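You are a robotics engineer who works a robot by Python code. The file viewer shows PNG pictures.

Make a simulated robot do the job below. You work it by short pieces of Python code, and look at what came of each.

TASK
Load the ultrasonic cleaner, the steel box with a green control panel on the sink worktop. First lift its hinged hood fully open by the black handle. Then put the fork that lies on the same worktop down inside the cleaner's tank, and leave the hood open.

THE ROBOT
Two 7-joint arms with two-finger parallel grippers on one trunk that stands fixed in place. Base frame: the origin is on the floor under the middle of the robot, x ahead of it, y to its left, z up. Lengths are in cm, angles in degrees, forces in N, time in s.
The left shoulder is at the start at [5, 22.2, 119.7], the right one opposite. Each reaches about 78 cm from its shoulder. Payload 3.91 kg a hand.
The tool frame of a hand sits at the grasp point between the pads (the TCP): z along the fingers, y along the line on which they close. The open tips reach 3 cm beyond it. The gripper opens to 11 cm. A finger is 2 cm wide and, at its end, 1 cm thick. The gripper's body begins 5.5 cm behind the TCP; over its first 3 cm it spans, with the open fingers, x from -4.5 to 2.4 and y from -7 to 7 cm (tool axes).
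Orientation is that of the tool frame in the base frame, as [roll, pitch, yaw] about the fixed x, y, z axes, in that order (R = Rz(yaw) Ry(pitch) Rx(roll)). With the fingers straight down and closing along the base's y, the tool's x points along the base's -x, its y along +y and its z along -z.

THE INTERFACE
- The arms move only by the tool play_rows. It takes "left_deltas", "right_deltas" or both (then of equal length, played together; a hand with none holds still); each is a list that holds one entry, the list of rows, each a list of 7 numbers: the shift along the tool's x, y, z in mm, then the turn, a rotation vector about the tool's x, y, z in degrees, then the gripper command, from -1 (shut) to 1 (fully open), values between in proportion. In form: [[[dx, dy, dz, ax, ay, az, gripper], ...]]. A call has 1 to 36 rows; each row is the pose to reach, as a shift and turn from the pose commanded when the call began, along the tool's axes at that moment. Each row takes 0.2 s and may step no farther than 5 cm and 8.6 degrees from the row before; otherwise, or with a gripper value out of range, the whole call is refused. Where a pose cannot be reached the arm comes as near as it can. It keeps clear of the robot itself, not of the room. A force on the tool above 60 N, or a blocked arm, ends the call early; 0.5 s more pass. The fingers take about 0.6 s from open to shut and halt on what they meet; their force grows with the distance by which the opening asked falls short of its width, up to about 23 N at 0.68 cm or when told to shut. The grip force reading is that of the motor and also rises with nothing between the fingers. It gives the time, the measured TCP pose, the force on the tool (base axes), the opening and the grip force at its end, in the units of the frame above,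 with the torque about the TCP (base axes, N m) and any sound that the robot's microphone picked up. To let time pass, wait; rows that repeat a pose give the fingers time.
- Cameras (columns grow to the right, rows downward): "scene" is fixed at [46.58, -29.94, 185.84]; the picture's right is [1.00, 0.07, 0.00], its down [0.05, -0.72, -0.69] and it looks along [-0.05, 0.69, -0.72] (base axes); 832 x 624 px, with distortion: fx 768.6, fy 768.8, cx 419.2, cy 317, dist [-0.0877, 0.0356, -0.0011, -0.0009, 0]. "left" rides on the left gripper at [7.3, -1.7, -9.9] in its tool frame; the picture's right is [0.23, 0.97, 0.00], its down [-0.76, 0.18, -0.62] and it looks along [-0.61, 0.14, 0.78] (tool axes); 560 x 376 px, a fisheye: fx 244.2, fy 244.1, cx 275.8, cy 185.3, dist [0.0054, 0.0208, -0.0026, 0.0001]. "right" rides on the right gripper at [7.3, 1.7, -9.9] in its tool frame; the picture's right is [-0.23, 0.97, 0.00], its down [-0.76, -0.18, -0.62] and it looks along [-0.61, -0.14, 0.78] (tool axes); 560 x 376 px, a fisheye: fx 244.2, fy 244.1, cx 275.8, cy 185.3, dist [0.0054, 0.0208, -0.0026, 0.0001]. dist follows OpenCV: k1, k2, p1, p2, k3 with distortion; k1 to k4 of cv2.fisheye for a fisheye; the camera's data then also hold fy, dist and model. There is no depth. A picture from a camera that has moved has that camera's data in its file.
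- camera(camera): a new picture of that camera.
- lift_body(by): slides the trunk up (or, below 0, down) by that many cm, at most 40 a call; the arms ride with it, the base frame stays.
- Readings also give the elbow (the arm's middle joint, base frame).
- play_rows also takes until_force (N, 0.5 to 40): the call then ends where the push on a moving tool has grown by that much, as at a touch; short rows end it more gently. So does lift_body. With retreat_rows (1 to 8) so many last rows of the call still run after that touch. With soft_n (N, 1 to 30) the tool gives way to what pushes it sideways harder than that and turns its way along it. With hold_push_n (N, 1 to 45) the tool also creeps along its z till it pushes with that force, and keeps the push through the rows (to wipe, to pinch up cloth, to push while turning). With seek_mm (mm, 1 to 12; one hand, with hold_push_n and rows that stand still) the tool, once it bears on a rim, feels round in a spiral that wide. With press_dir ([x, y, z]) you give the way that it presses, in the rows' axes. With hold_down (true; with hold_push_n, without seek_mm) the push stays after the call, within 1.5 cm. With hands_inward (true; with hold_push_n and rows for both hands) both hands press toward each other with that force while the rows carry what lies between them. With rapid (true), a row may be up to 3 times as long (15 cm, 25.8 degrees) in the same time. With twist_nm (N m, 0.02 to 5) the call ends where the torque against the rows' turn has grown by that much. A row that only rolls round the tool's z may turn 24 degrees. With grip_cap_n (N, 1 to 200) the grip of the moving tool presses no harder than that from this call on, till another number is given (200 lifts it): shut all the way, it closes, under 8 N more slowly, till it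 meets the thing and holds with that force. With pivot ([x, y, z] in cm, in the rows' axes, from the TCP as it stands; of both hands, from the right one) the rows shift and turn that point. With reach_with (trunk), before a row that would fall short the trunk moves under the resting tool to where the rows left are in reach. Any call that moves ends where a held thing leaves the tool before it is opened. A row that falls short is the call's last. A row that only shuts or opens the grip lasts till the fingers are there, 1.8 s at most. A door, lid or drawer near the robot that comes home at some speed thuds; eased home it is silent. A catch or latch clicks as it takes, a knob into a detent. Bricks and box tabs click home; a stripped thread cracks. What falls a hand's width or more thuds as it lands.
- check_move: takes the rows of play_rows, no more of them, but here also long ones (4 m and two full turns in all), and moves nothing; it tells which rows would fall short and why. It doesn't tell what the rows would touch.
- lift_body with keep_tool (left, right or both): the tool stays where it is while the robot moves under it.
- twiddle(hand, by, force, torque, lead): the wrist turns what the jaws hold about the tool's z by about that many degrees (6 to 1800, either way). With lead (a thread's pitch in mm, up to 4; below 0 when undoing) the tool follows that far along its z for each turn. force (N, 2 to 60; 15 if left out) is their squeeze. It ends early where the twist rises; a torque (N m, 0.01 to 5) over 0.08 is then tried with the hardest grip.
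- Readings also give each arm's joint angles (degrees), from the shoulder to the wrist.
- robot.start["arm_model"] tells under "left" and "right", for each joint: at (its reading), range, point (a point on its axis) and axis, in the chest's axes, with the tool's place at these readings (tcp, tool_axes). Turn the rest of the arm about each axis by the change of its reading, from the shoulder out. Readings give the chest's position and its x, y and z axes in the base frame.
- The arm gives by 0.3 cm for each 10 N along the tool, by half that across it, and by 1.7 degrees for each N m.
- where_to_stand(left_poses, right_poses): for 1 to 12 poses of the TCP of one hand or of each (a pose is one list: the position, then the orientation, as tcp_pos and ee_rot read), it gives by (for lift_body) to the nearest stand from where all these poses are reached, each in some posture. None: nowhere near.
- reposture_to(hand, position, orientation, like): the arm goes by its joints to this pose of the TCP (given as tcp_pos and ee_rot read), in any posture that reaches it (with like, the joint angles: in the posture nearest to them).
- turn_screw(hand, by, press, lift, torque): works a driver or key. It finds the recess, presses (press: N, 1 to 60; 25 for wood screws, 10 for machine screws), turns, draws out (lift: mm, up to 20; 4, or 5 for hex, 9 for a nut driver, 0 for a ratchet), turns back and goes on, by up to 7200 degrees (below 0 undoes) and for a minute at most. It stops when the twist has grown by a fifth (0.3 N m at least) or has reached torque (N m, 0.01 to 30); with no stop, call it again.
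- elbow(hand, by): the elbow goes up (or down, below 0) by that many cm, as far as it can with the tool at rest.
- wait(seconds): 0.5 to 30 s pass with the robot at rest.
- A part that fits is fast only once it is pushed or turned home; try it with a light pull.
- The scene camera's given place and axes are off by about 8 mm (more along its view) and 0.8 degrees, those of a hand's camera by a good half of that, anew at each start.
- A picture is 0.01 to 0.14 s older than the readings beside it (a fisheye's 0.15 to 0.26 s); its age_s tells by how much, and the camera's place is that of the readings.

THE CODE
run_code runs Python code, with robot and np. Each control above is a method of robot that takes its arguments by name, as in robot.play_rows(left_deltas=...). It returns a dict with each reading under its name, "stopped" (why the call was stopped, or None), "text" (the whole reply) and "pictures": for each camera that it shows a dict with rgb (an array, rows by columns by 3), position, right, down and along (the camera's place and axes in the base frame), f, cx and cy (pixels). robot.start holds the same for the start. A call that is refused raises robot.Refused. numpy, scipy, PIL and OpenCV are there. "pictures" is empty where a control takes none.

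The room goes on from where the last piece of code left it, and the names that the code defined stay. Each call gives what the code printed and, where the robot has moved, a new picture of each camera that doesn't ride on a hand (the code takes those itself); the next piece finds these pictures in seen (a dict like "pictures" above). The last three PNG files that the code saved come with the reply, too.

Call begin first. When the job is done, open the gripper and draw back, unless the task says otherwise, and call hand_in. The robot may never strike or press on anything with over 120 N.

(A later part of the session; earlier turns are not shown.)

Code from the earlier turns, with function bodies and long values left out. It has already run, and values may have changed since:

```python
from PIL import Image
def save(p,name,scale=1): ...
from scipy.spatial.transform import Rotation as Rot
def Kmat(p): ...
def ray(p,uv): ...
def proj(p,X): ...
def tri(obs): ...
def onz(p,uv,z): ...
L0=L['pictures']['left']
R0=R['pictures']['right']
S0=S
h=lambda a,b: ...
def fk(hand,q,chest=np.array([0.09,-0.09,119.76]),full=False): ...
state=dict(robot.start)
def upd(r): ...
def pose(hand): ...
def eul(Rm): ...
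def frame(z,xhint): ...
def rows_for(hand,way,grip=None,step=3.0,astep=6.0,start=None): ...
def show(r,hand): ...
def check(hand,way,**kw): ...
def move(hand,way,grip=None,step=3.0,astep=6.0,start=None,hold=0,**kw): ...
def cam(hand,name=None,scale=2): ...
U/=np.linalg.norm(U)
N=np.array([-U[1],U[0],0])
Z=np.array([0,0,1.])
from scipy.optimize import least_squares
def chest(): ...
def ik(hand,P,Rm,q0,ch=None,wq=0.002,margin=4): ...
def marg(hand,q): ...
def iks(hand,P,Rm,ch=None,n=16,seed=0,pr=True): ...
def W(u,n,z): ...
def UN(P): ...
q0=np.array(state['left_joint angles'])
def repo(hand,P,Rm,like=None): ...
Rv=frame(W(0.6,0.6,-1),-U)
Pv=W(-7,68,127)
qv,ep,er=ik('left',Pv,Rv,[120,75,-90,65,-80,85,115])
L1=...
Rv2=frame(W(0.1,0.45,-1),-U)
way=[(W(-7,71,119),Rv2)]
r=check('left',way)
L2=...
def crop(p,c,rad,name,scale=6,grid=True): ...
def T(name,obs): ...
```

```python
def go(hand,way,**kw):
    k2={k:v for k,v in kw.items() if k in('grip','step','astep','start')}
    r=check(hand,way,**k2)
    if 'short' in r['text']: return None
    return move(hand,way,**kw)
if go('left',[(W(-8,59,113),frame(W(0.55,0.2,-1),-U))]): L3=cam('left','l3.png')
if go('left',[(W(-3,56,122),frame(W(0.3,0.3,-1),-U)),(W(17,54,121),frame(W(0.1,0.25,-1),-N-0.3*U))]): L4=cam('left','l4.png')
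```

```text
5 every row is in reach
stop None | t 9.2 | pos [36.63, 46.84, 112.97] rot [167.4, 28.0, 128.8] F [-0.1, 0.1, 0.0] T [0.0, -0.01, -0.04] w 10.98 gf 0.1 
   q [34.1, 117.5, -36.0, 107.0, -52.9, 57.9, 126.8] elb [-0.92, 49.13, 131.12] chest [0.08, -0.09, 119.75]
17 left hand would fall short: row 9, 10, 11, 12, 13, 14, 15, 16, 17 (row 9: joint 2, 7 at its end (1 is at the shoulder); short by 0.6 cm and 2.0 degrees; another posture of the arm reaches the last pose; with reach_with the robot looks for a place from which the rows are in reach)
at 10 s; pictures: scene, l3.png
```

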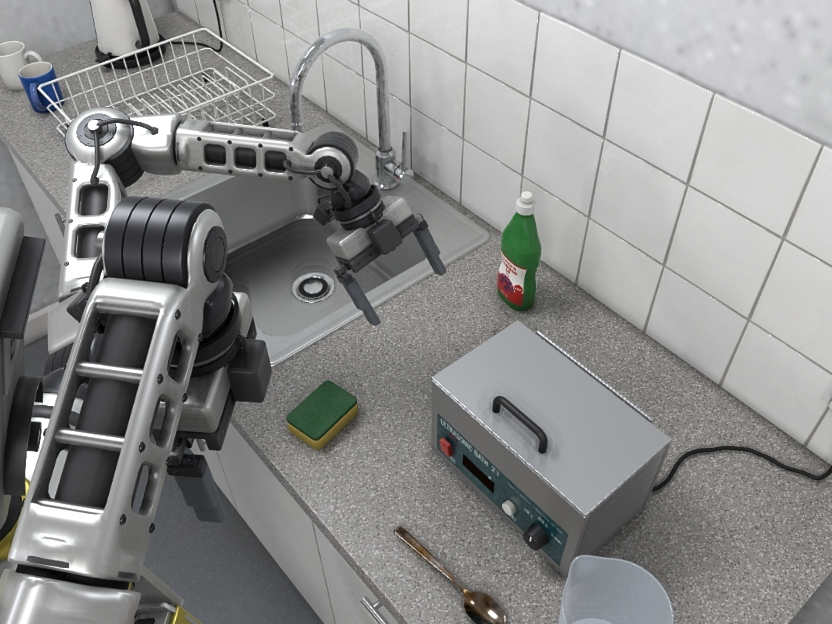

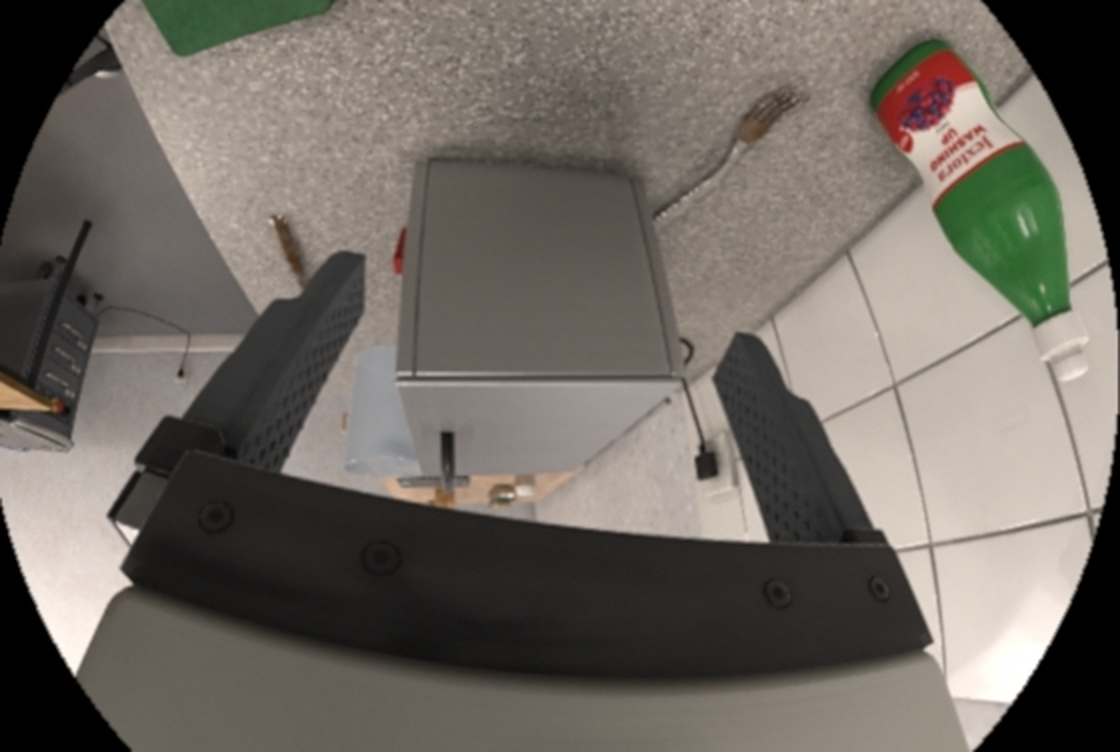

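```python
if go('left',[(W(-3,57,121),frame(W(0.3,0.3,-1),-U)),(W(13,57,120),frame(W(0.2,0.3,-1),-U))]): L4=cam('left','l4.png')
if go('left',[(W(20,50,118),frame(W(0.15,0.45,-1),-U))]): L5=cam('left','l5.png')
```

```text
10 every row is in reach
stop None | t 12.2 | pos [49.71, 30.72, 120.07] rot [162.7, 10.0, 131.3] F [0.2, -0.2, -0.3] T [0.03, -0.04, -0.05] w 10.98 gf 0.0 
   q [-25.0, 141.5, 28.4, 93.5, -57.6, 65.9, 160.9] elb [16.47, 39.98, 140.8] chest [0.08, -0.1, 119.78]
4 left hand would fall short: row 3, 4 (row 3: joint 2, 7 at its end (1 is at the shoulder); short by 2.4 cm and 2.0 degrees; another posture of the arm reaches the last pose; with reach_with the robot looks for a place from which the rows are in reach)
at 13 s; pictures: scene, l4.png
```

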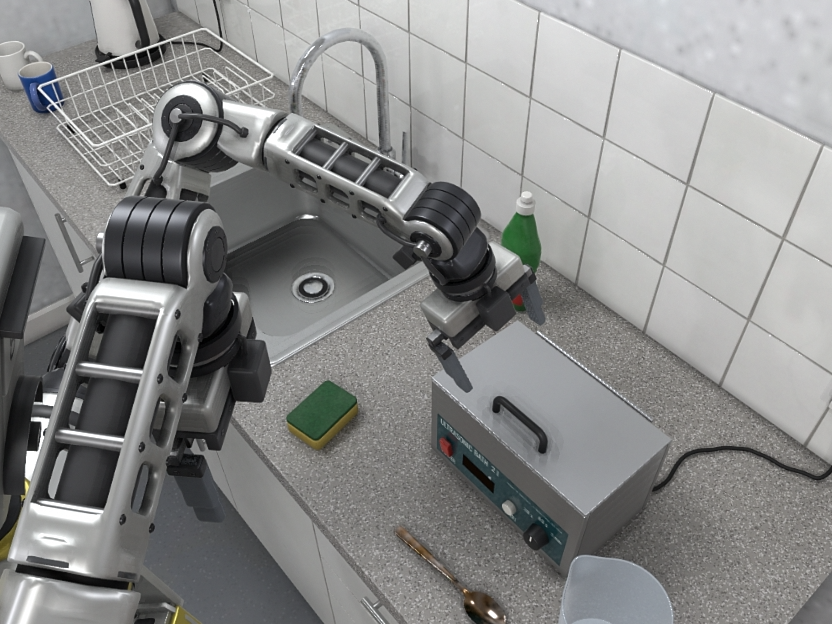

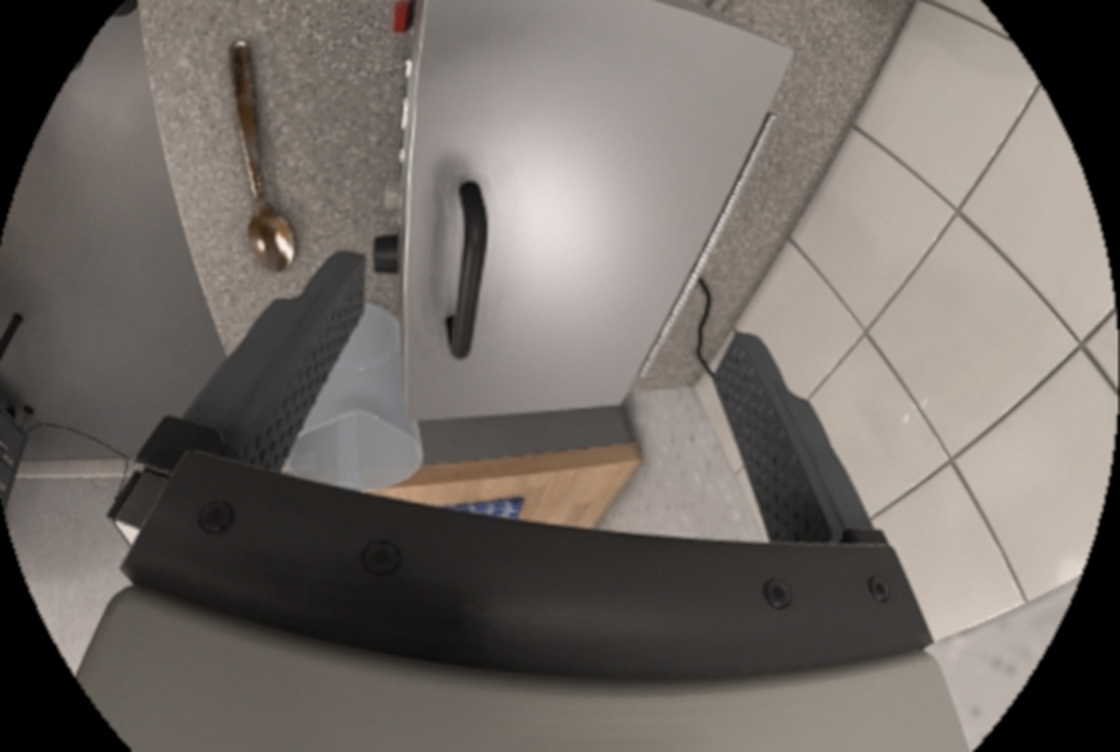

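```python
views=dict(S0=(S0,'s'),L0=(L0,'l'),R0=(R0,'r'),L1=(L1,'l'),L2=(L2,'l'),L3=(L3,'l'),L4=(L4,'l'))
OBS={
'FL':dict(S0=(866,757),L0=(590,343),R0=(879,245),L1=(178,255),L2=(130,430),L3=(397,380)),
'BL':dict(S0=(1036,641),L0=(652,436),R0=(942,322),L1=(418,180),L2=(409,390),L3=(682,378),L4=(794,50)),
'FR':dict(S0=(1171,1030),L0=(402,437),R0=(709,416),L3=(423,476),L4=(408,421)),
'BR':dict(S0=(1341,877),L0=(478,506),L3=(573,470),L4=(625,404)),
'hL':dict(S0=(1076,664),L0=(631,453),L1=(424,218),L2=(414,431),L3=(668,400),L4=(771,115)),
'hR':dict(S0=(1305,840),L0=(499,503),L1=(429,345),L4=(641,376)),
'spoon':dict(S0=(797,1056),L0=(486,228),R0=(707,176),L1=(98,207),L2=(77,345),L3=(278,217),L4=(240,42)),
'BLb':dict(L1=(366,58),L2=(370,243),L3=(640,176)),
'fbowl':dict(L0=(690,371),L2=(461,167),L3=(753,130),R0=(927,250)),
'ftip':dict(L2=(477,120),L3=(793,92),R0=(947,236)),
'fend':dict(L1=(405,123),L2=(405,318)),
'btop':dict(S0=(1053,388),R0=(1080,325),L1=(762,17),L2=(806,207),L3=(1074,375)),
'hfL':dict(S0=(993,820),L3=(447,435),L4=(468,187),L0=(527,400)),
'hfR':dict(S0=(1085,902),L4=(452,320),L0=(468,428)),
'red':dict(S0=(890,893),L0=(555,303),R0=(805,224),L3=(400,250),L4=(401,17)),
}
CAL={k:np.zeros(6) for k in 'slr'}
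def corr(p,k,c=None):
    c=CAL[k] if c is None else c
    B=np.stack([p['right'],p['down'],p['along']],1).astype(float)
    B2=B@Rot.from_rotvec(np.radians(c[3:])).as_matrix()
    q=dict(p); q['position']=np.array(p['position'])+B@c[:3]; q['right'],q['down'],q['along']=B2.T
    return q
def BA(verbose=True):
    names=list(OBS)
    X0=np.array([tri([(corr(*views[v]),h(*uv)) for v,uv in OBS[n].items()])[0] for n in names])
    def res(x):
        c=dict(s=x[:6],l=x[6:12],r=x[12:18]); X=x[18:].reshape(-1,3)
        cv={v:corr(p,k,c[k]) for v,(p,k) in views.items()}
        out=[]
        for i,n in enumerate(names):
            for v,uv in OBS[n].items(): out+=list((proj(cv[v],X[i])[0]-h(*uv))/0.8)
        out+=list(c['s']/[.6,.6,.9,.6,.6,.6])+list(c['l']/[.35,.35,.45,.35,.35,.35])+list(c['r']/[.35,.35,.45,.35,.35,.35])
        return np.array(out)
    s=least_squares(res,np.r_[CAL['s'],CAL['l'],CAL['r'],X0.ravel()],loss='soft_l1',f_scale=1.5)
    CAL.update(s=s.x[:6],l=s.x[6:12],r=s.x[12:18]); X=s.x[18:].reshape(-1,3)
    print(CAL)
    PT={}
    for i,n in enumerate(names):
        PT[n]=X[i]
        if verbose: print(n,UN(X[i]),{v:round(float(np.linalg.norm(proj(corr(*views[v]),X[i])[0]-h(*uv))),1) for v,uv in OBS[n].items()})
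    return PT
PT=BA()
```

```text
{'s': array([-0.61, -0.39, -0.19, -0.23, -0.66, -0.21]), 'l': array([-0.02, -0.54,  0.6 ,  0.44, -0.1 , -0.1 ]), 'r': array([ 0.11,  0.13, -0.72, -0.12, -0.01,  0.21])}
FL [  5.16  53.84 107.62] {'S0': 0.2, 'L0': 1.0, 'R0': 0.2, 'L1': 0.7, 'L2': 0.2, 'L3': 0.6}
BL [  4.93  69.99 107.58] {'S0': 0.9, 'L0': 1.3, 'R0': 0.6, 'L1': 0.8, 'L2': 0.6, 'L3': 2.2, 'L4': 0.9}
FR [ 31.77  54.02 107.84] {'S0': 0.2, 'L0': 1.9, 'R0': 1.3, 'L3': 0.4, 'L4': 1.6}
BR [ 31.55  70.   107.87] {'S0': 0.3, 'L0': 0.5, 'L3': 1.4, 'L4': 2.2}
hL [  8.39  70.34 107.81] {'S0': 0.4, 'L0': 1.1, 'L1': 0.9, 'L2': 0.4, 'L3': 0.9, 'L4': 0.5}
hR [ 28.33  70.43 107.95] {'S0': 0.1, 'L0': 0.7, 'L1': 0.4, 'L4': 0.5}
spoon [11.92 42.02 91.  ] {'S0': 0.4, 'L0': 1.6, 'R0': 1.4, 'L1': 0.3, 'L2': 0.7, 'L3': 0.5, 'L4': 1.3}
BLb [ 4.56 69.65 91.93] {'L1': 0.9, 'L2': 1.0, 'L3': 0.1}
fbowl [-1.45 76.33 91.51] {'L0': 0.9, 'L2': 0.5, 'L3': 0.6, 'R0': 1.3}
ftip [-5.57 76.9  91.99] {'L2': 0.8, 'L3': 0.8, 'R0': 0.7}
fend [ 7.37 71.51 98.36] {'L1': 0.3, 'L2': 0.3}
btop [-10.01  85.78 113.28] {'S0': 0.5, 'R0': 0.9, 'L1': 0.9, 'L2': 1.2, 'L3': 0.7}
hfL [ 14.38  56.46 108.  ] {'S0': 0.7, 'L3': 0.7, 'L4': 0.8, 'L0': 0.5}
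hfR [ 22.54  56.5  107.96] {'S0': 0.0, 'L4': 0.4, 'L0': 1.1}
red [ 8.91 53.03 96.76] {'S0': 0.5, 'L0': 1.0, 'R0': 0.1, 'L3': 1.1, 'L4': 1.9}
at 13 s; pictures: none, as the robot has not moved
```

```python
def onplane(p,uv,nv,c):
    o,d=ray(p,uv); return o+d*(c-o@nv)/(d@nv)
Sc=corr(S0,'s'); L4c=corr(L4,'l'); L3c=corr(L3,'l')
for uv in [(1010,806),(1042,833),(1074,862)]: print(UN(onplane(Sc,h(*uv),N,56.5)))
for uv in [(477,230),(470,290),(463,335)]: print(UN(onplane(L4c,h(*uv),N,56.5)))
print(UN(onplane(L3c,h(447,478),U,14.4)),UN(onplane(L3c,h(441,450),U,14.4)),UN(onplane(L3c,h(454,450),U,14.4)))
crop(S0,(520,425),45,'c1.png',10); crop(L4,(235,135),60,'c2.png',7); crop(L3,(270,205),90,'c3.png',5)
```

```text
[ 15.71  56.5  110.67]
[ 18.49  56.5  110.76]
[ 21.21  56.5  110.67]
[ 14.61  56.5  110.92]
[ 17.44  56.5  111.29]
[ 20.37  56.5  111.12]
[ 14.4   56.37 111.12] [ 14.4   56.   109.16] [ 14.4   56.9  109.17]
at 13 s; pictures: c1.png, c2.png, c3.png
```

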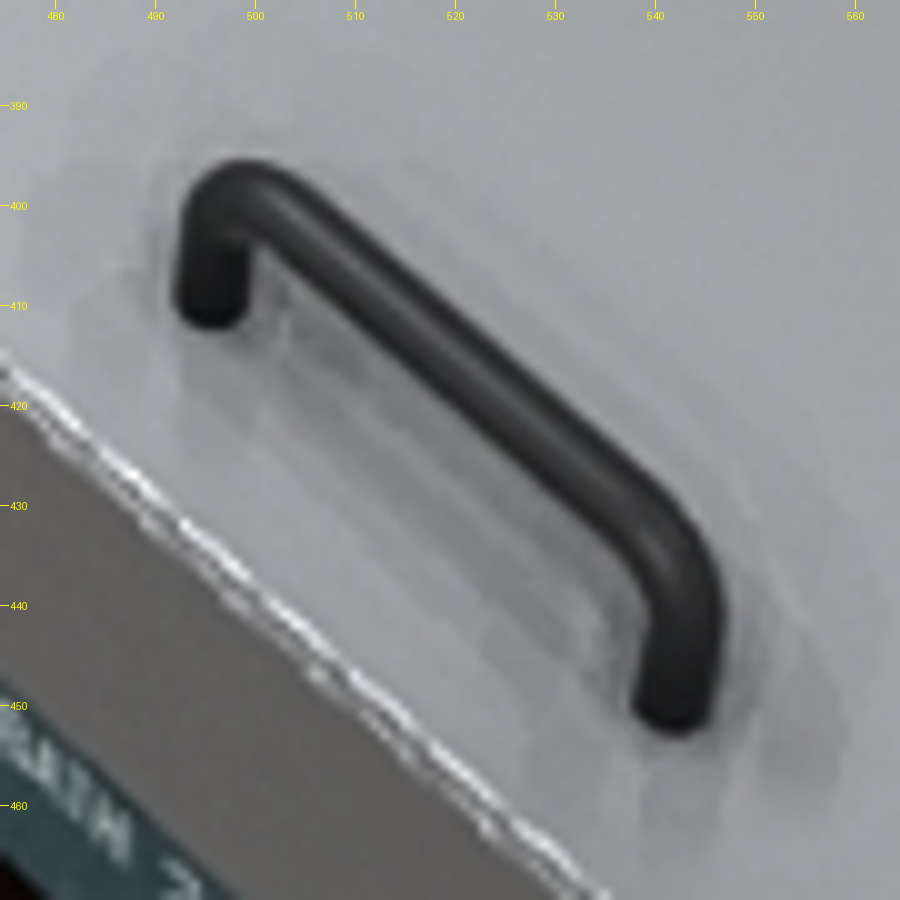

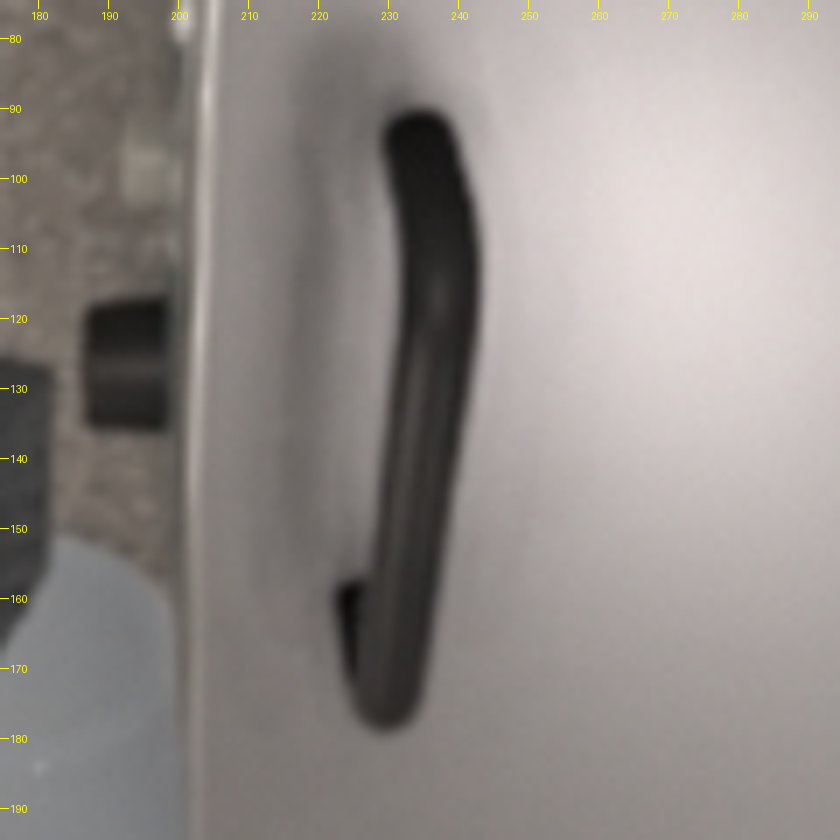

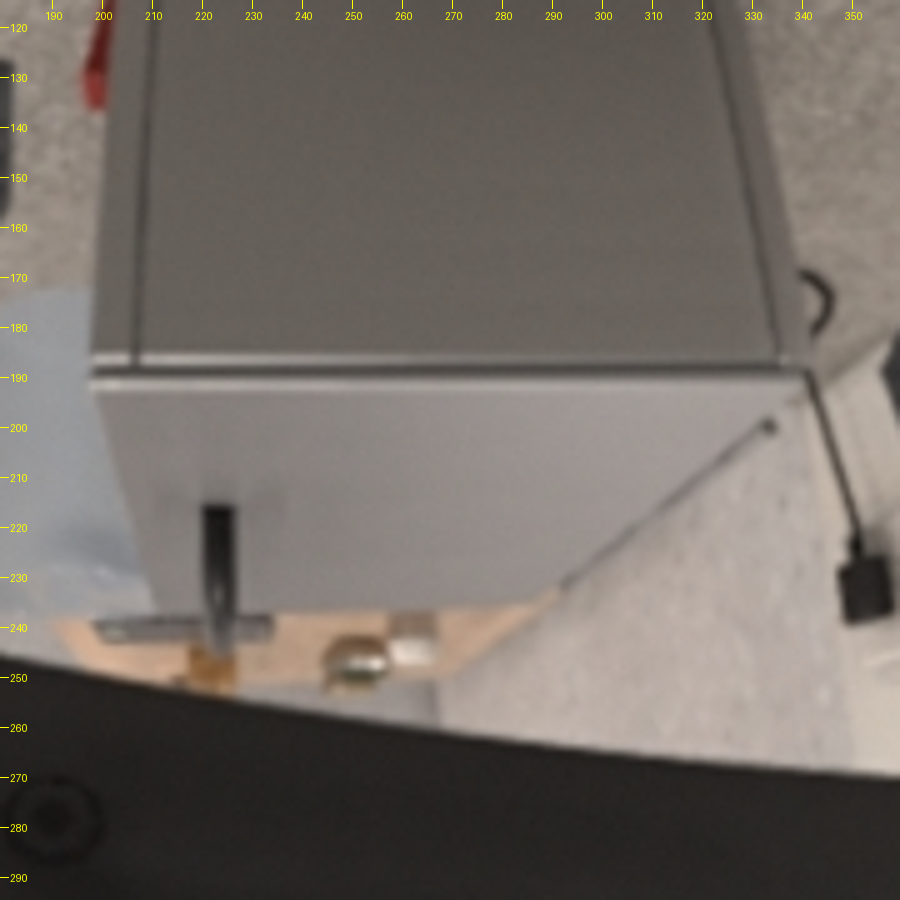

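```python
HN,HZ=70.3,107.7
RAD,NRM=13.85,3.15
def bar(th,u=17.5):
    t=np.radians(th)
    return W(u,HN-RAD*np.cos(t)+NRM*np.sin(t),HZ+RAD*np.sin(t)+NRM*np.cos(t))
def hp(th,al,psi=28,sx=1,dl=1.7,u=17.5):
    a=np.radians(al);p=np.radians(psi)
    d=np.sin(a)*N-np.cos(a)*Z
    Rm=frame(np.cos(p)*d+np.sin(p)*U,U*sx)
    return bar(th,u)-dl*Rm[:,2],Rm
alf=lambda th:70-0.57*th
CH=[0.09,-0.09,124]
for sx in (1,-1):
    print('sx',sx)
    sols=iks('left',*hp(0,alf(0),sx=sx),ch=CH,n=20,pr=False)
    for q in sols:
        qs=[q];ok=True
        for th in range(10,101,10):
            q2,ep,er=ik('left',*hp(th,alf(th),sx=sx),qs[-1],ch=CH); qs.append(q2)
            if ep>0.2 or er>1: ok=False;break
        qs=np.array(qs)
        print(ok,th,qs[0].round(0),qs[-1].round(0),'m',np.array([marg('left',q) for q in qs]).min(0).round(0),'elb',UN(fk('left',qs[0],np.array(CH),True)[2][3]).round(0))
```

```text
sx 1
True 100 [ 14.   9.  -5. 128. -14. -73. 119.] [ 93.  21.  13.  24.   7. -95. 111.] m [ 77.  31. 133.  16. 150.   5.  53.] elb [-9. 29. 96.]
True 100 [ 15.  12.  -7. 128. -14. -74. 122.] [ 93.  21.  10.  24.  10. -95. 111.] m [ 77.  34. 136.  16. 150.   5.  50.] elb [-10.  30.  96.]
True 100 [ 15.  12.  -7. 128. -14. -74. 122.] [ 93.  21.  10.  24.  11. -95. 111.] m [ 77.  34. 136.  16. 150.   5.  50.] elb [-10.  30.  96.]
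False 50 [  82.   62.  -97.  128.    5.  -80. -165.] [ 143.   52. -143.  107.   65.  -47. -168.] m [27. 75.  4. 16. 99. 35.  4.] elb [-19.  48. 122.]
False 50 [  75.   62.  -89.  128.    4.  -80. -168.] [ 143.   52. -143.  107.   65.  -47. -168.] m [27. 75.  4. 16. 99. 35.  4.] elb [-20.  48. 120.]
True 100 [ 36.  52. -43. 128.  -3. -81. 168.] [ 95.  29. -30.  24.  50. -91. 118.] m [ 75.  52. 104.  16. 112.  19.   4.] elb [-20.  44. 109.]
False 50 [  75.   62.  -89.  128.    4.  -80. -168.] [ 143.   52. -143.  107.   65.  -47. -168.] m [27. 75.  4. 16. 99. 35.  4.] elb [-20.  48. 120.]
True 100 [ 36.  52. -43. 128.  -3. -81. 168.] [ 95.  29. -30.  24.  50. -91. 118.] m [ 75.  52. 104.  16. 112.  19.   4.] elb [-20.  44. 109.]
True 100 [ 16. -19.  10. 128. -17. -65.  89.] [ 95.  16.  35.  24. -16. -95. 106.] m [ 75.   4. 112.  16. 146.   6.  66.] elb [ 1. 19. 97.]
sx -1
True 100 [ 15.  12.  -7. 128. -14. -74. -58.] [ 93.  21.  10.  24.  10. -95. -69.] m [ 77.  34. 136.  16. 150.   5. 103.] elb [-10.  30.  96.]
True 100 [ 50.  58. -60. 128.   0. -81.  -2.] [ 97.  31. -43.  24.  62. -88. -60.] m [ 73.  54.  87.  16. 101.  25. 112.] elb [-20.  46. 114.]
True 100 [ 77.  62. -91. 128.   5. -80.  13.] [101.  34. -69.  24.  85. -84. -59.] m [ 69.  57.  56.  16.  79.  31. 113.] elb [-20.  48. 120.]
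True 100 [ 15. -17.   9. 128. -17. -66. -88.] [ 95.  17.  33.  24. -14. -95. -74.] m [ 75.   6. 114.  16. 147.   6.  83.] elb [ 0. 20. 97.]
True 100 [ 121.   48. -143.  128.   12.  -76.   42.] [ 111.   34. -113.   24.  125.  -76.  -61.] m [ 30.  57.   4.  16.  39.  39. 111.] elb [-15.  47. 133.]
True 100 [ 16. -19.  10. 128. -17. -65. -91.] [ 95.  16.  35.  24. -16. -95. -74.] m [ 75.   4. 112.  16. 146.   6.  81.] elb [ 1. 19. 97.]
True 100 [ 16. -19.  10. 128. -17. -65. -91.] [ 95.  16.  35.  24. -16. -95. -74.] m [ 75.   4. 112.  16. 146.   6.  81.] elb [ 1. 19. 97.]
at 13 s; pictures: none, as the robot has not moved
```

```python
Pr,Rr=pose('right')
r=go('right',[((30,-18,128),frame([0.4,0,-1],[-1,0,0]))])
r=go('left',[(W(0,55,126),frame(W(0.4,0.6,-1),-U))])
r=upd(robot.lift_body(by=4.0)); show(r,'left'); print(r['text'])
```

```text
8 every row is in reach
stop None | t 14.7 | pos [30.14, -18.14, 127.94] rot [-180.0, 21.6, -179.8] F [0.9, -0.2, -0.4] T [-0.02, -0.03, 0.01] w 11.0 gf 0.2 
   q [141.2, 52.1, -85.5, 122.1, -59.1, 102.9, -105.8] elb [17.34, -44.42, 135.0] chest [0.1, -0.07, 119.71]
5 every row is in reach
stop None | t 16.2 | pos [39.15, 38.68, 125.89] rot [148.0, 15.9, 124.2] F [-0.1, -0.5, 0.7] T [-0.03, 0.02, 0.01] w 10.98 gf 0.0 
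   q [15.4, 117.3, 12.8, 114.7, -74.9, 75.0, 157.7] elb [2.86, 48.66, 133.77] chest [0.1, -0.11, 119.72]
stop None | t 17.3 | pos [39.22, 38.62, 129.88] rot [148.1, 16.0, 124.4] F [0.4, -0.2, -0.3] T [0.01, 0.01, -0.02] w 10.98 gf 0.0 
   q [15.1, 117.6, 13.2, 114.4, -74.6, 75.1, 157.7] elb [3.14, 48.21, 137.9] chest [0.01, 0.07, 123.52]
t: 17.3
left_tcp_pos: [39.22, 38.62, 129.88]
left_ee_rot: [148.1, 16.0, 124.4]
left_ft_force: [0.4, -0.2, -0.3]
left_ft_torque: [0.01, 0.01, -0.02]
left_grip_width: 10.98
left_grip_force: 0.0
left_joint angles: [15.1, 117.6, 13.2, 114.4, -74.6, 75.1, 157.7]
left_elbow: [3.14, 48.21, 137.9]
right_tcp_pos: [30.06, -18.16, 131.84]
right_ee_rot: [-179.9, 21.5, -179.8]
right_ft_force: [-0.2, -0.1, -0.6]
right_ft_torque: [0.0, 0.0, -0.02]
right_grip_width: 11.0
right_grip_force: 0.2
right_joint angles: [142.3, 52.0, -86.7, 122.0, -58.7, 102.5, -106.1]
right_elbow: [16.99, -44.32, 139.13]
trunk travel left (down, up): [-47.9, 0.3]
chest position: [0.01, 0.07, 123.52]
chest axes: [[1.0, 0.0, -0.0002], [0.0, 1.0, 0.0], [0.0002, 0.0, 1.0]]
at 17 s; pictures: scene
```

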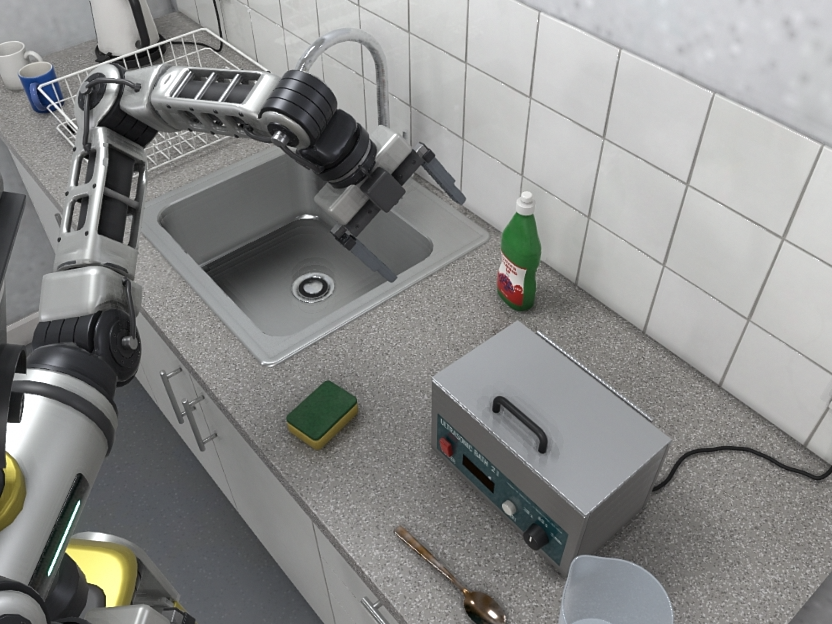

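```python
P,Rm=hp(0,62,sx=-1)
Pp=W(8,55,128)
qv,ep,er=ik('left',Pp,Rm,[80,60,-80,120,20,-80,0]); print(qv,ep,er)
q0=np.array(state['left_joint angles'])
for s in np.linspace(0,1,9):
    p,r,pts=fk('left',q0+(qv-q0)*s,chest(),full=True); print(UN(p).round(0),UN(pts[3]).round(0),UN(pts[5]).round(0))
r=repo('left',Pp,Rm,qv)
```

```text
[ 94.86  77.59 -64.81 133.19  51.1  -84.3  -11.67] 0.0004982055782125696 0.00241527274846275
[ -0.  55. 130.] [-32.  36. 138.] [ -6.  46. 145.]
[  5.  52. 131.] [-34.  36. 135.] [ -9.  47. 144.]
[  8.  49. 136.] [-35.  37. 132.] [-10.  47. 141.]
[  9.  49. 142.] [-35.  38. 129.] [-10.  47. 140.]
[  7.  52. 146.] [-35.  39. 127.] [ -9.  47. 138.]
[  7.  55. 145.] [-33.  40. 125.] [ -7.  46. 137.]
[  7.  58. 141.] [-32.  42. 124.] [ -5.  44. 136.]
[  8.  58. 135.] [-29.  44. 124.] [ -3.  43. 136.]
[  8.  55. 128.] [-27.  45. 125.] [ -1.  40. 136.]
stop None | t 21.5 | pos [44.81, 32.83, 127.97] rot [115.3, 12.5, 109.2] F [0.1, 0.3, -0.5] T [0.0, 0.02, -0.02] w 10.98 gf 0.1 
   q [121.6, 79.0, -94.6, 133.5, 52.3, -79.3, -8.0] elb [11.7, 51.03, 127.9] chest [-0.06, -0.06, 124.08]
at 22 s; pictures: scene
```

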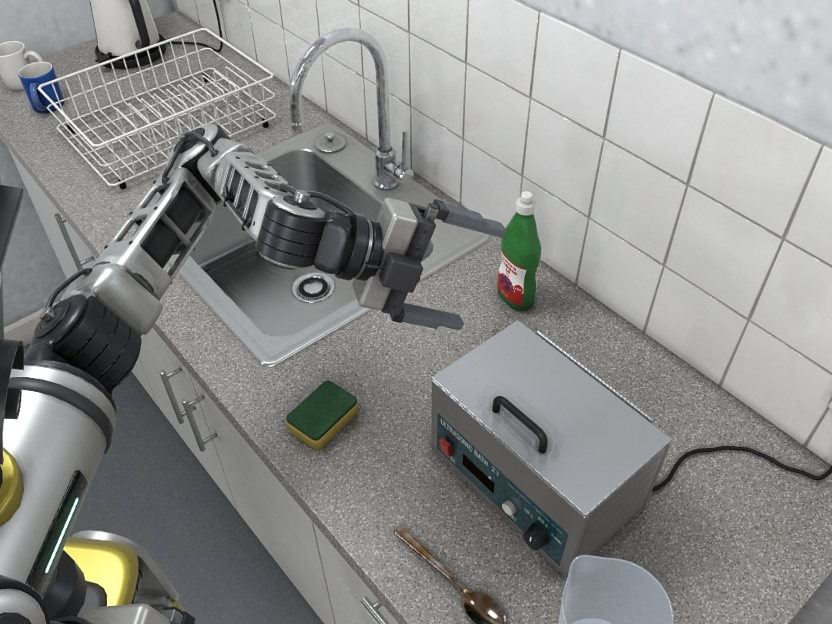

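```python
def longrows(hand,way,g=0.0):
    P0,R0_=pose(hand)
    return [[*map(float,R0_.T@(np.array(P)-P0)*10),*map(float,Rot.from_matrix(R0_.T@Rm).as_rotvec(degrees=True)),g] for P,Rm in way]
def chk(hand,way):
    r=robot.check_move(**{hand+'_deltas':[longrows(hand,way)]}); print(r['text']); return 'short' not in r['text']
alf=lambda th:66-0.52*th
Pg,Rg=hp(0,alf(0),sx=-1)
pre=(Pg-5*Rg[:,2],Rg)
way=[(pre[0]+5*Z,Rg),pre]+[hp(th,alf(th),sx=-1) for th in range(0,111,5)]
chk('left',way)
print(list(enumerate(range(0,111,5),3)))
S5=seen['scene']; crop(S5,(420,265),95,'c1.png',5)
```

```text
left hand would fall short: row 24, 25 (row 24: the arm is stretched; short by 0.8 cm and 1.0 degrees; no clear posture reaches the last pose from here; it does with the tool turned by [17.0, -20.0, 14.0] degrees about the base axes; with reach_with the robot looks for a place from which the rows are in reach)
[(3, 0), (4, 5), (5, 10), (6, 15), (7, 20), (8, 25), (9, 30), (10, 35), (11, 40), (12, 45), (13, 50), (14, 55), (15, 60), (16, 65), (17, 70), (18, 75), (19, 80), (20, 85), (21, 90), (22, 95), (23, 100), (24, 105), (25, 110)]
at 22 s; pictures: scene, c1.png
```

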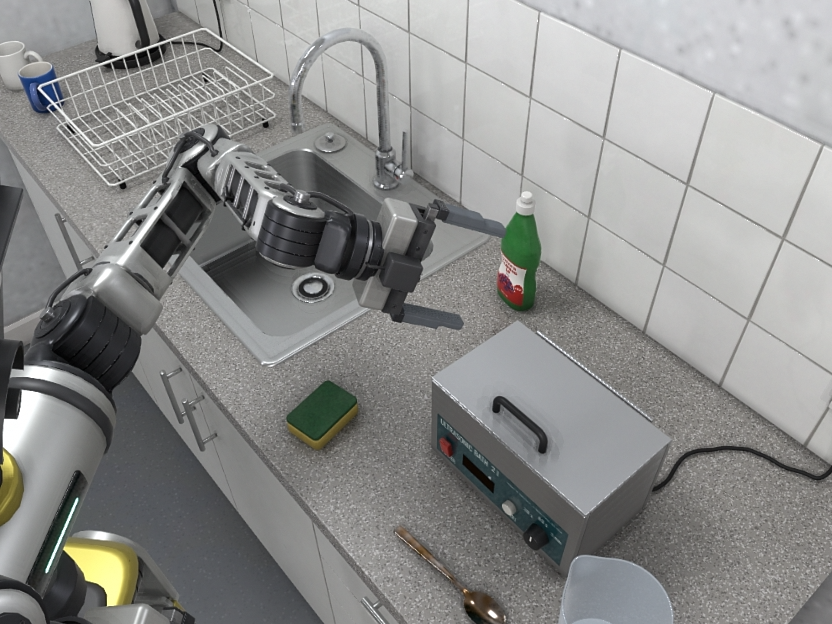

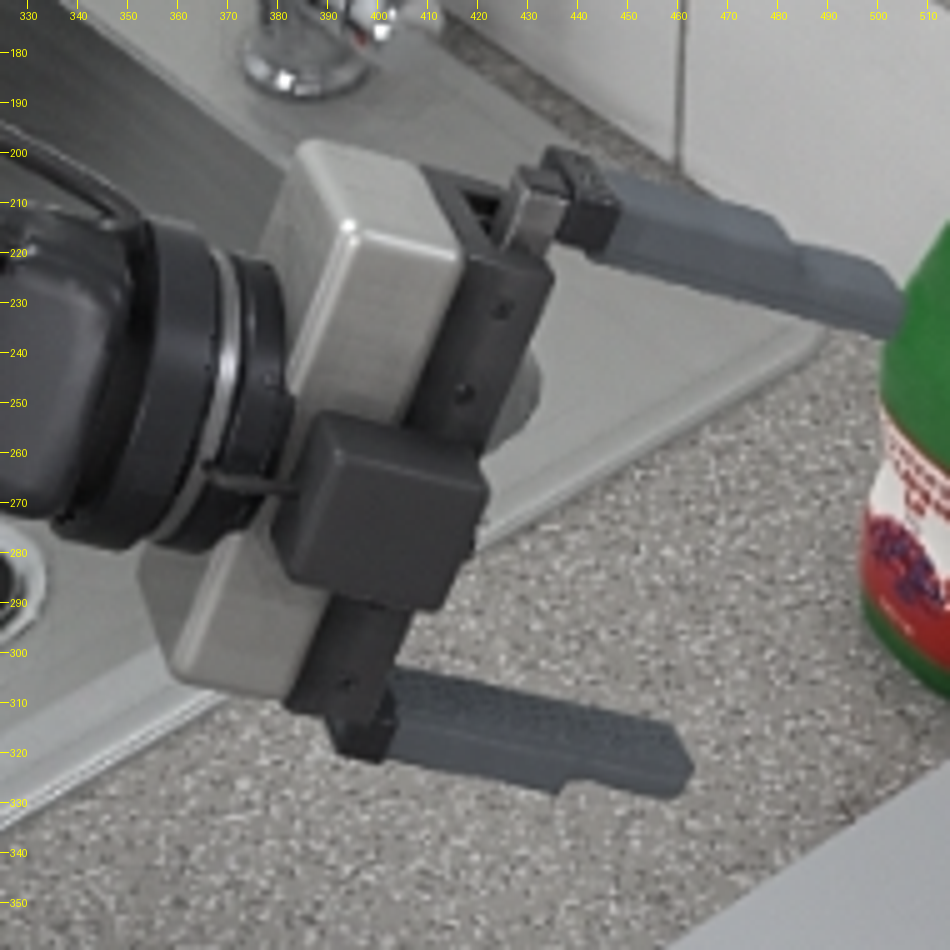

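```python
gcmd=lambda w:-1+2*w/11
HP=lambda th,al,**k:hp(th,al,**{**dict(psi=31,sx=-1,dl=1.6,u=17.4),**k})
alf=lambda th:68-0.56*th
Pg,Rg=HP(0,alf(0))
pre=(Pg-5*Rg[:,2],Rg)
r=go('left',[(pre[0]+6*Z,Rg),pre],grip=gcmd(2.7),step=2.0)
L5=cam('left','l.png'); S6=robot.camera(camera='scene')['pictures']['scene']
crop(S6,(480,410),80,'c1.png',6)
```

```text
9 every row is in reach
stop None | t 23.8 | pos [46.46, 25.89, 113.08] rot [109.0, 11.3, 105.5] F [0.3, -0.1, 0.0] T [-0.03, 0.0, 0.03] w 2.69 gf 0.1 
   q [99.4, 65.2, -113.3, 138.9, 8.7, -81.8, 22.6] elb [18.72, 48.39, 126.04] chest [0.13, 0.04, 124.25]
at 24 s; pictures: scene, l.png, c1.png
```

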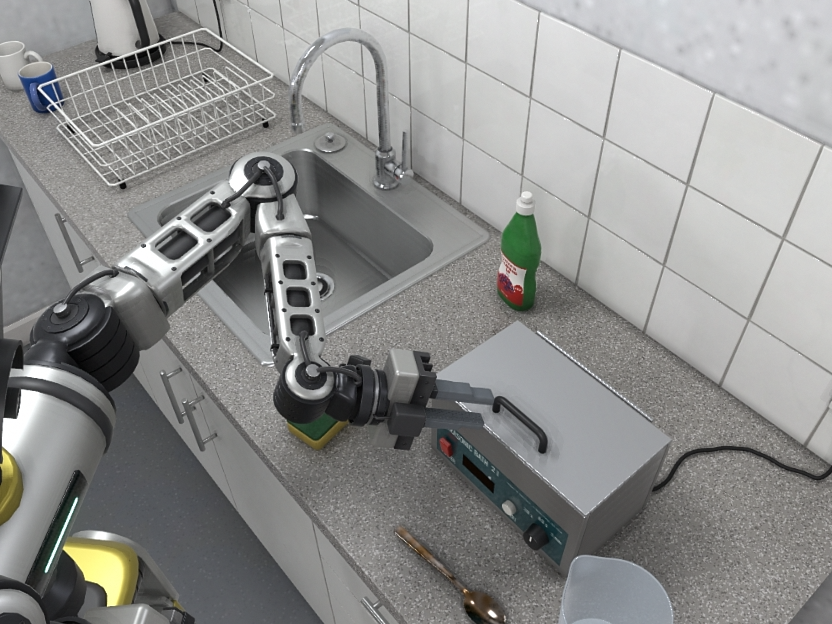

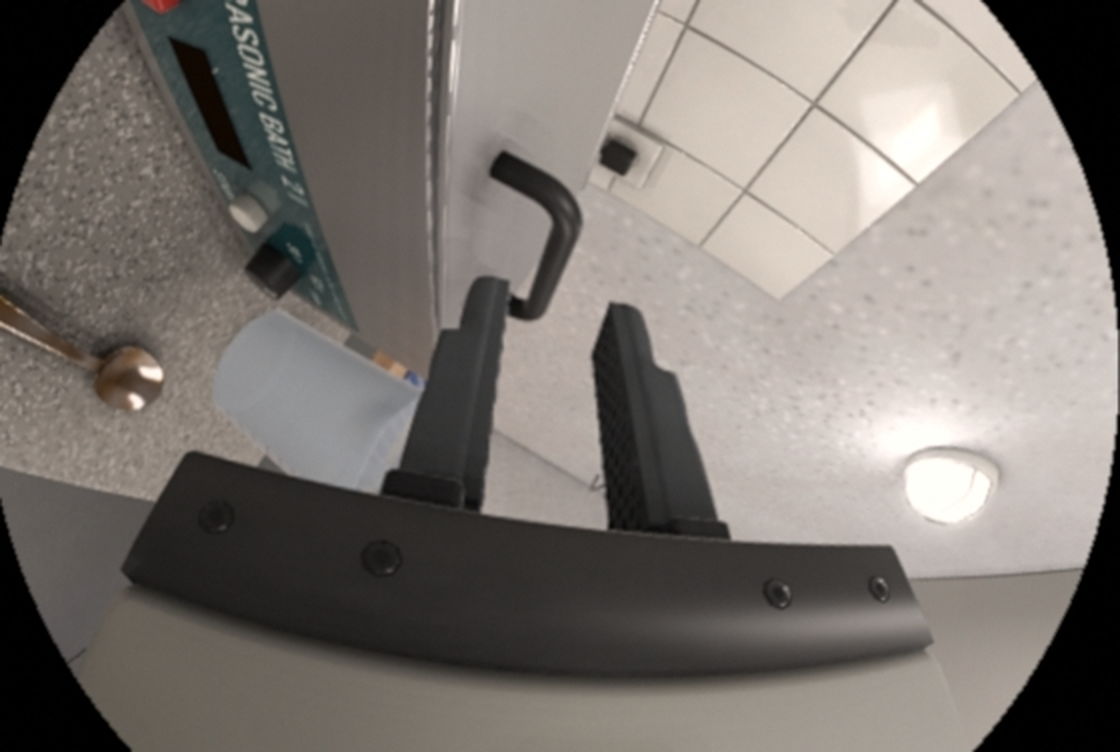

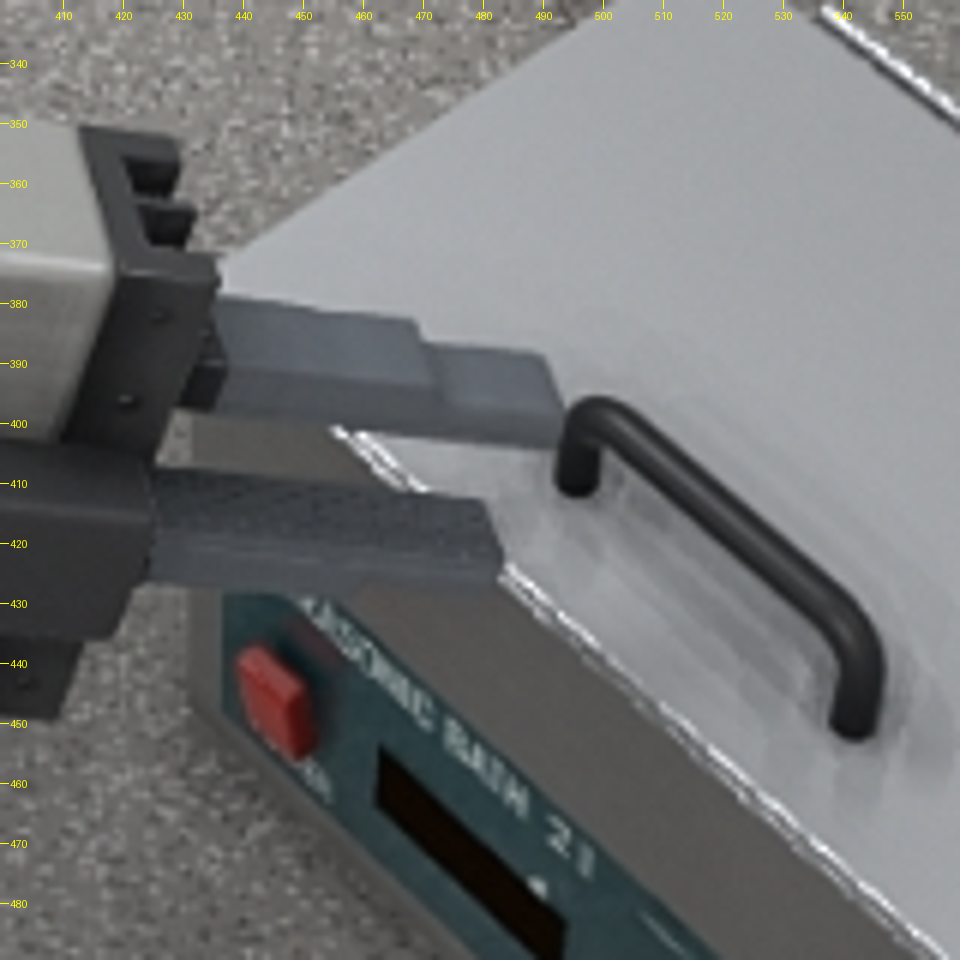

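```python
from PIL import ImageDraw
P5,R5=pose('left')
tp=lambda v,PR=None:(PR or (P5,R5))[0]+(PR or (P5,R5))[1]@np.array(v,float)
for c in (None,np.zeros(6)):
    pc=corr(L5,'l',c)
    print([ (proj(pc,tp(v))[0]*2+.5).round(0) for v in [(1,-1.35,3),(1,1.35,3),(-1,1.35,3),(1,-5.49,3),(-1,-5.49,3),(1,5.49,3),(-1,5.49,3)]])
print([proj(corr(S6,'s'),tp(v))[0].round(1) for v in [(1,-1.35,3),(-1,-1.35,3),(1,1.35,3),(-1,1.35,3)]])
def overlay(p,polys,c,rad,name,scale=6):
    im=crop(p,c,rad,None,scale); d=ImageDraw.Draw(im); x0,y0=int(c[0]-rad),int(c[1]-rad)
    for pts,col in polys:
        pts=np.array(pts,float)
        if len(pts)>1: pts=np.concatenate([np.linspace(a,b,8) for a,b in zip(pts[:-1],pts[1:])])
        uv=(proj(p,pts)-[x0,y0]+.5)*scale
        if len(uv)==1: d.ellipse([uv[0,0]-3,uv[0,1]-3,uv[0,0]+3,uv[0,1]+3],outline=col)
        else: d.line([tuple(a) for a in uv],fill=col,width=1)
    im.save(name)
hand_poly=[W(14.4,56.5,107.75),W(14.4,56.5,109.8),W(15.5,56.5,110.85),W(21.4,56.5,110.85),W(22.5,56.5,109.8),W(22.5,56.5,107.75)]
lid_poly=[PT[k] for k in('FL','FR','BR','BL','FL')]
fing=lambda w,PR=None:[([tp((a,s*(w/2+b),3),PR) for a,b in[(1,0),(-1,0),(-1,1),(1,1),(1,0)]],'lime') for s in(1,-1)]
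overlay(corr(L5,'l'),[(hand_poly,'red'),(lid_poly,'yellow')]+fing(2.69),(270,130),70,'c1.png',7)
overlay(corr(S6,'s'),[(hand_poly,'red'),(lid_poly,'yellow')]+fing(2.69),(505,415),55,'c2.png',8)
```

```text
[array([519., 278.]), array([612., 297.]), array([593., 352.]), array([375., 251.]), array([373., 311.]), array([738., 327.]), array([713., 377.])]
[array([519., 260.]), array([608., 279.]), array([590., 333.]), array([381., 236.]), array([379., 293.]), array([730., 309.]), array([706., 357.])]
[array([482.4, 409.8]), array([486.6, 420.8]), array([489.7, 392.9]), array([494. , 403.7])]
at 24 s; pictures: c1.png, c2.png
```

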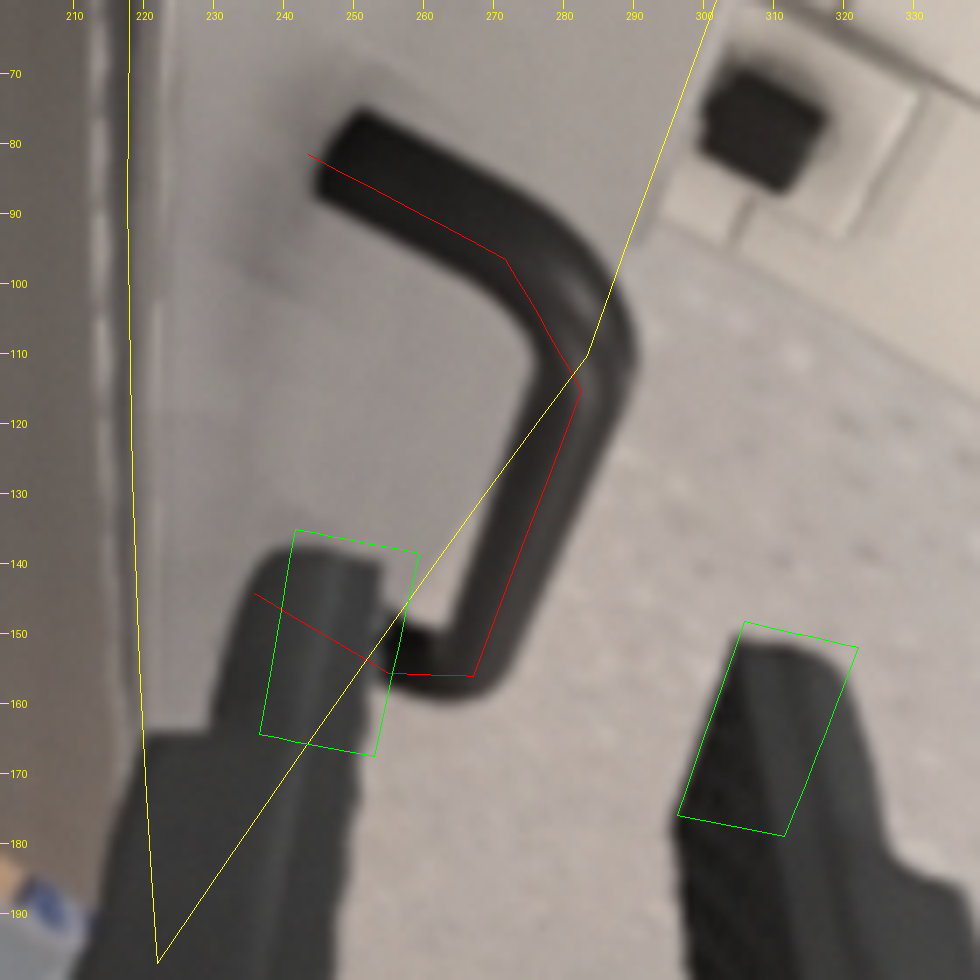

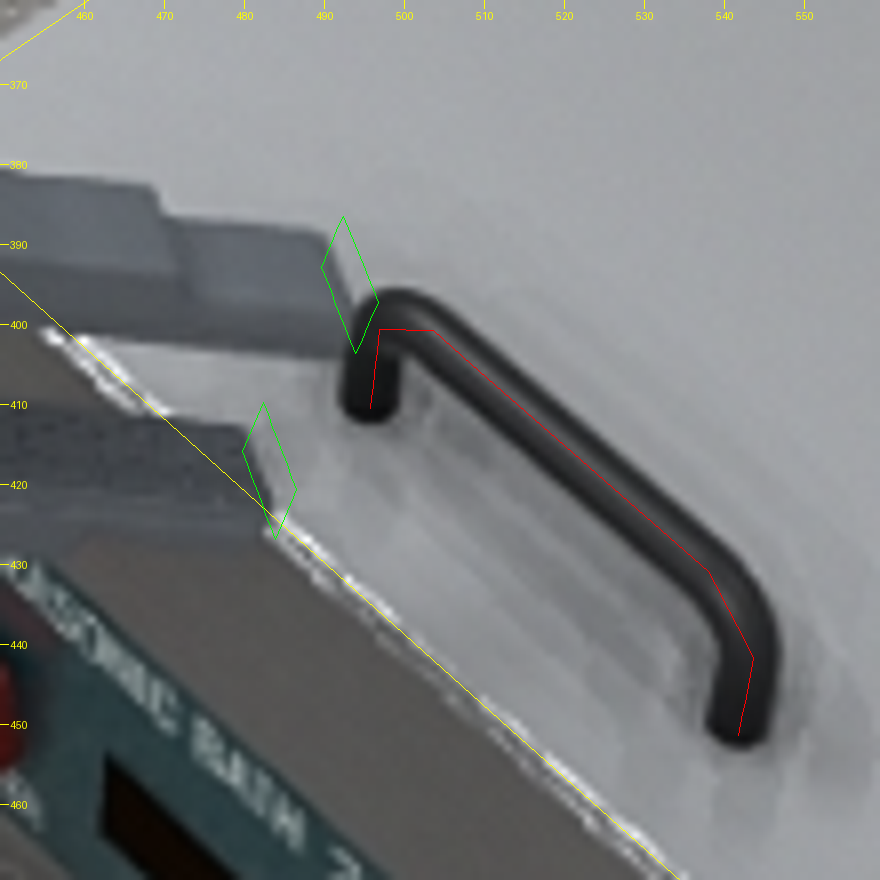

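```python
alf=lambda th:71-0.59*th
Pg,Rg=HP(0,alf(0))
r=move('left',[(Pg-4*Rg[:,2]+0.1*Rg[:,1],Rg)],grip=gcmd(2.0),hold=3)
r=move('left',[(Pg+0.1*Rg[:,1],Rg)],step=0.8,until_force=4)
L6=cam('left','l.png'); S6=robot.camera(camera='scene')['pictures']['scene']
crop(S6,(505,415),55,'c1.png',8)
print(UN(pose('left')[0]),UN(Pg))
```

```text
stop None | t 25.1 | pos [47.11, 25.85, 112.48] rot [106.4, 9.6, 104.7] F [0.3, 0.5, 0.4] T [-0.01, -0.02, -0.01] w 2.01 gf 0.2 
   q [97.8, 64.1, -114.5, 136.9, 4.0, -81.7, 22.7] elb [19.28, 48.28, 125.03] chest [0.15, 0.04, 124.25]
stop None | t 27.3 | pos [51.25, 26.94, 111.41] rot [106.4, 9.6, 104.7] F [-0.7, 0.2, 0.6] T [-0.03, -0.03, 0.0] w 2.01 gf 0.1 
   q [96.1, 62.1, -113.5, 128.0, 3.8, -74.8, 22.6] elb [20.49, 47.73, 124.91] chest [0.13, 0.04, 124.25]
[ 16.64  55.46 111.41] [ 16.58  55.15 111.3 ]
at 28 s; pictures: scene, l.png, c1.png
```

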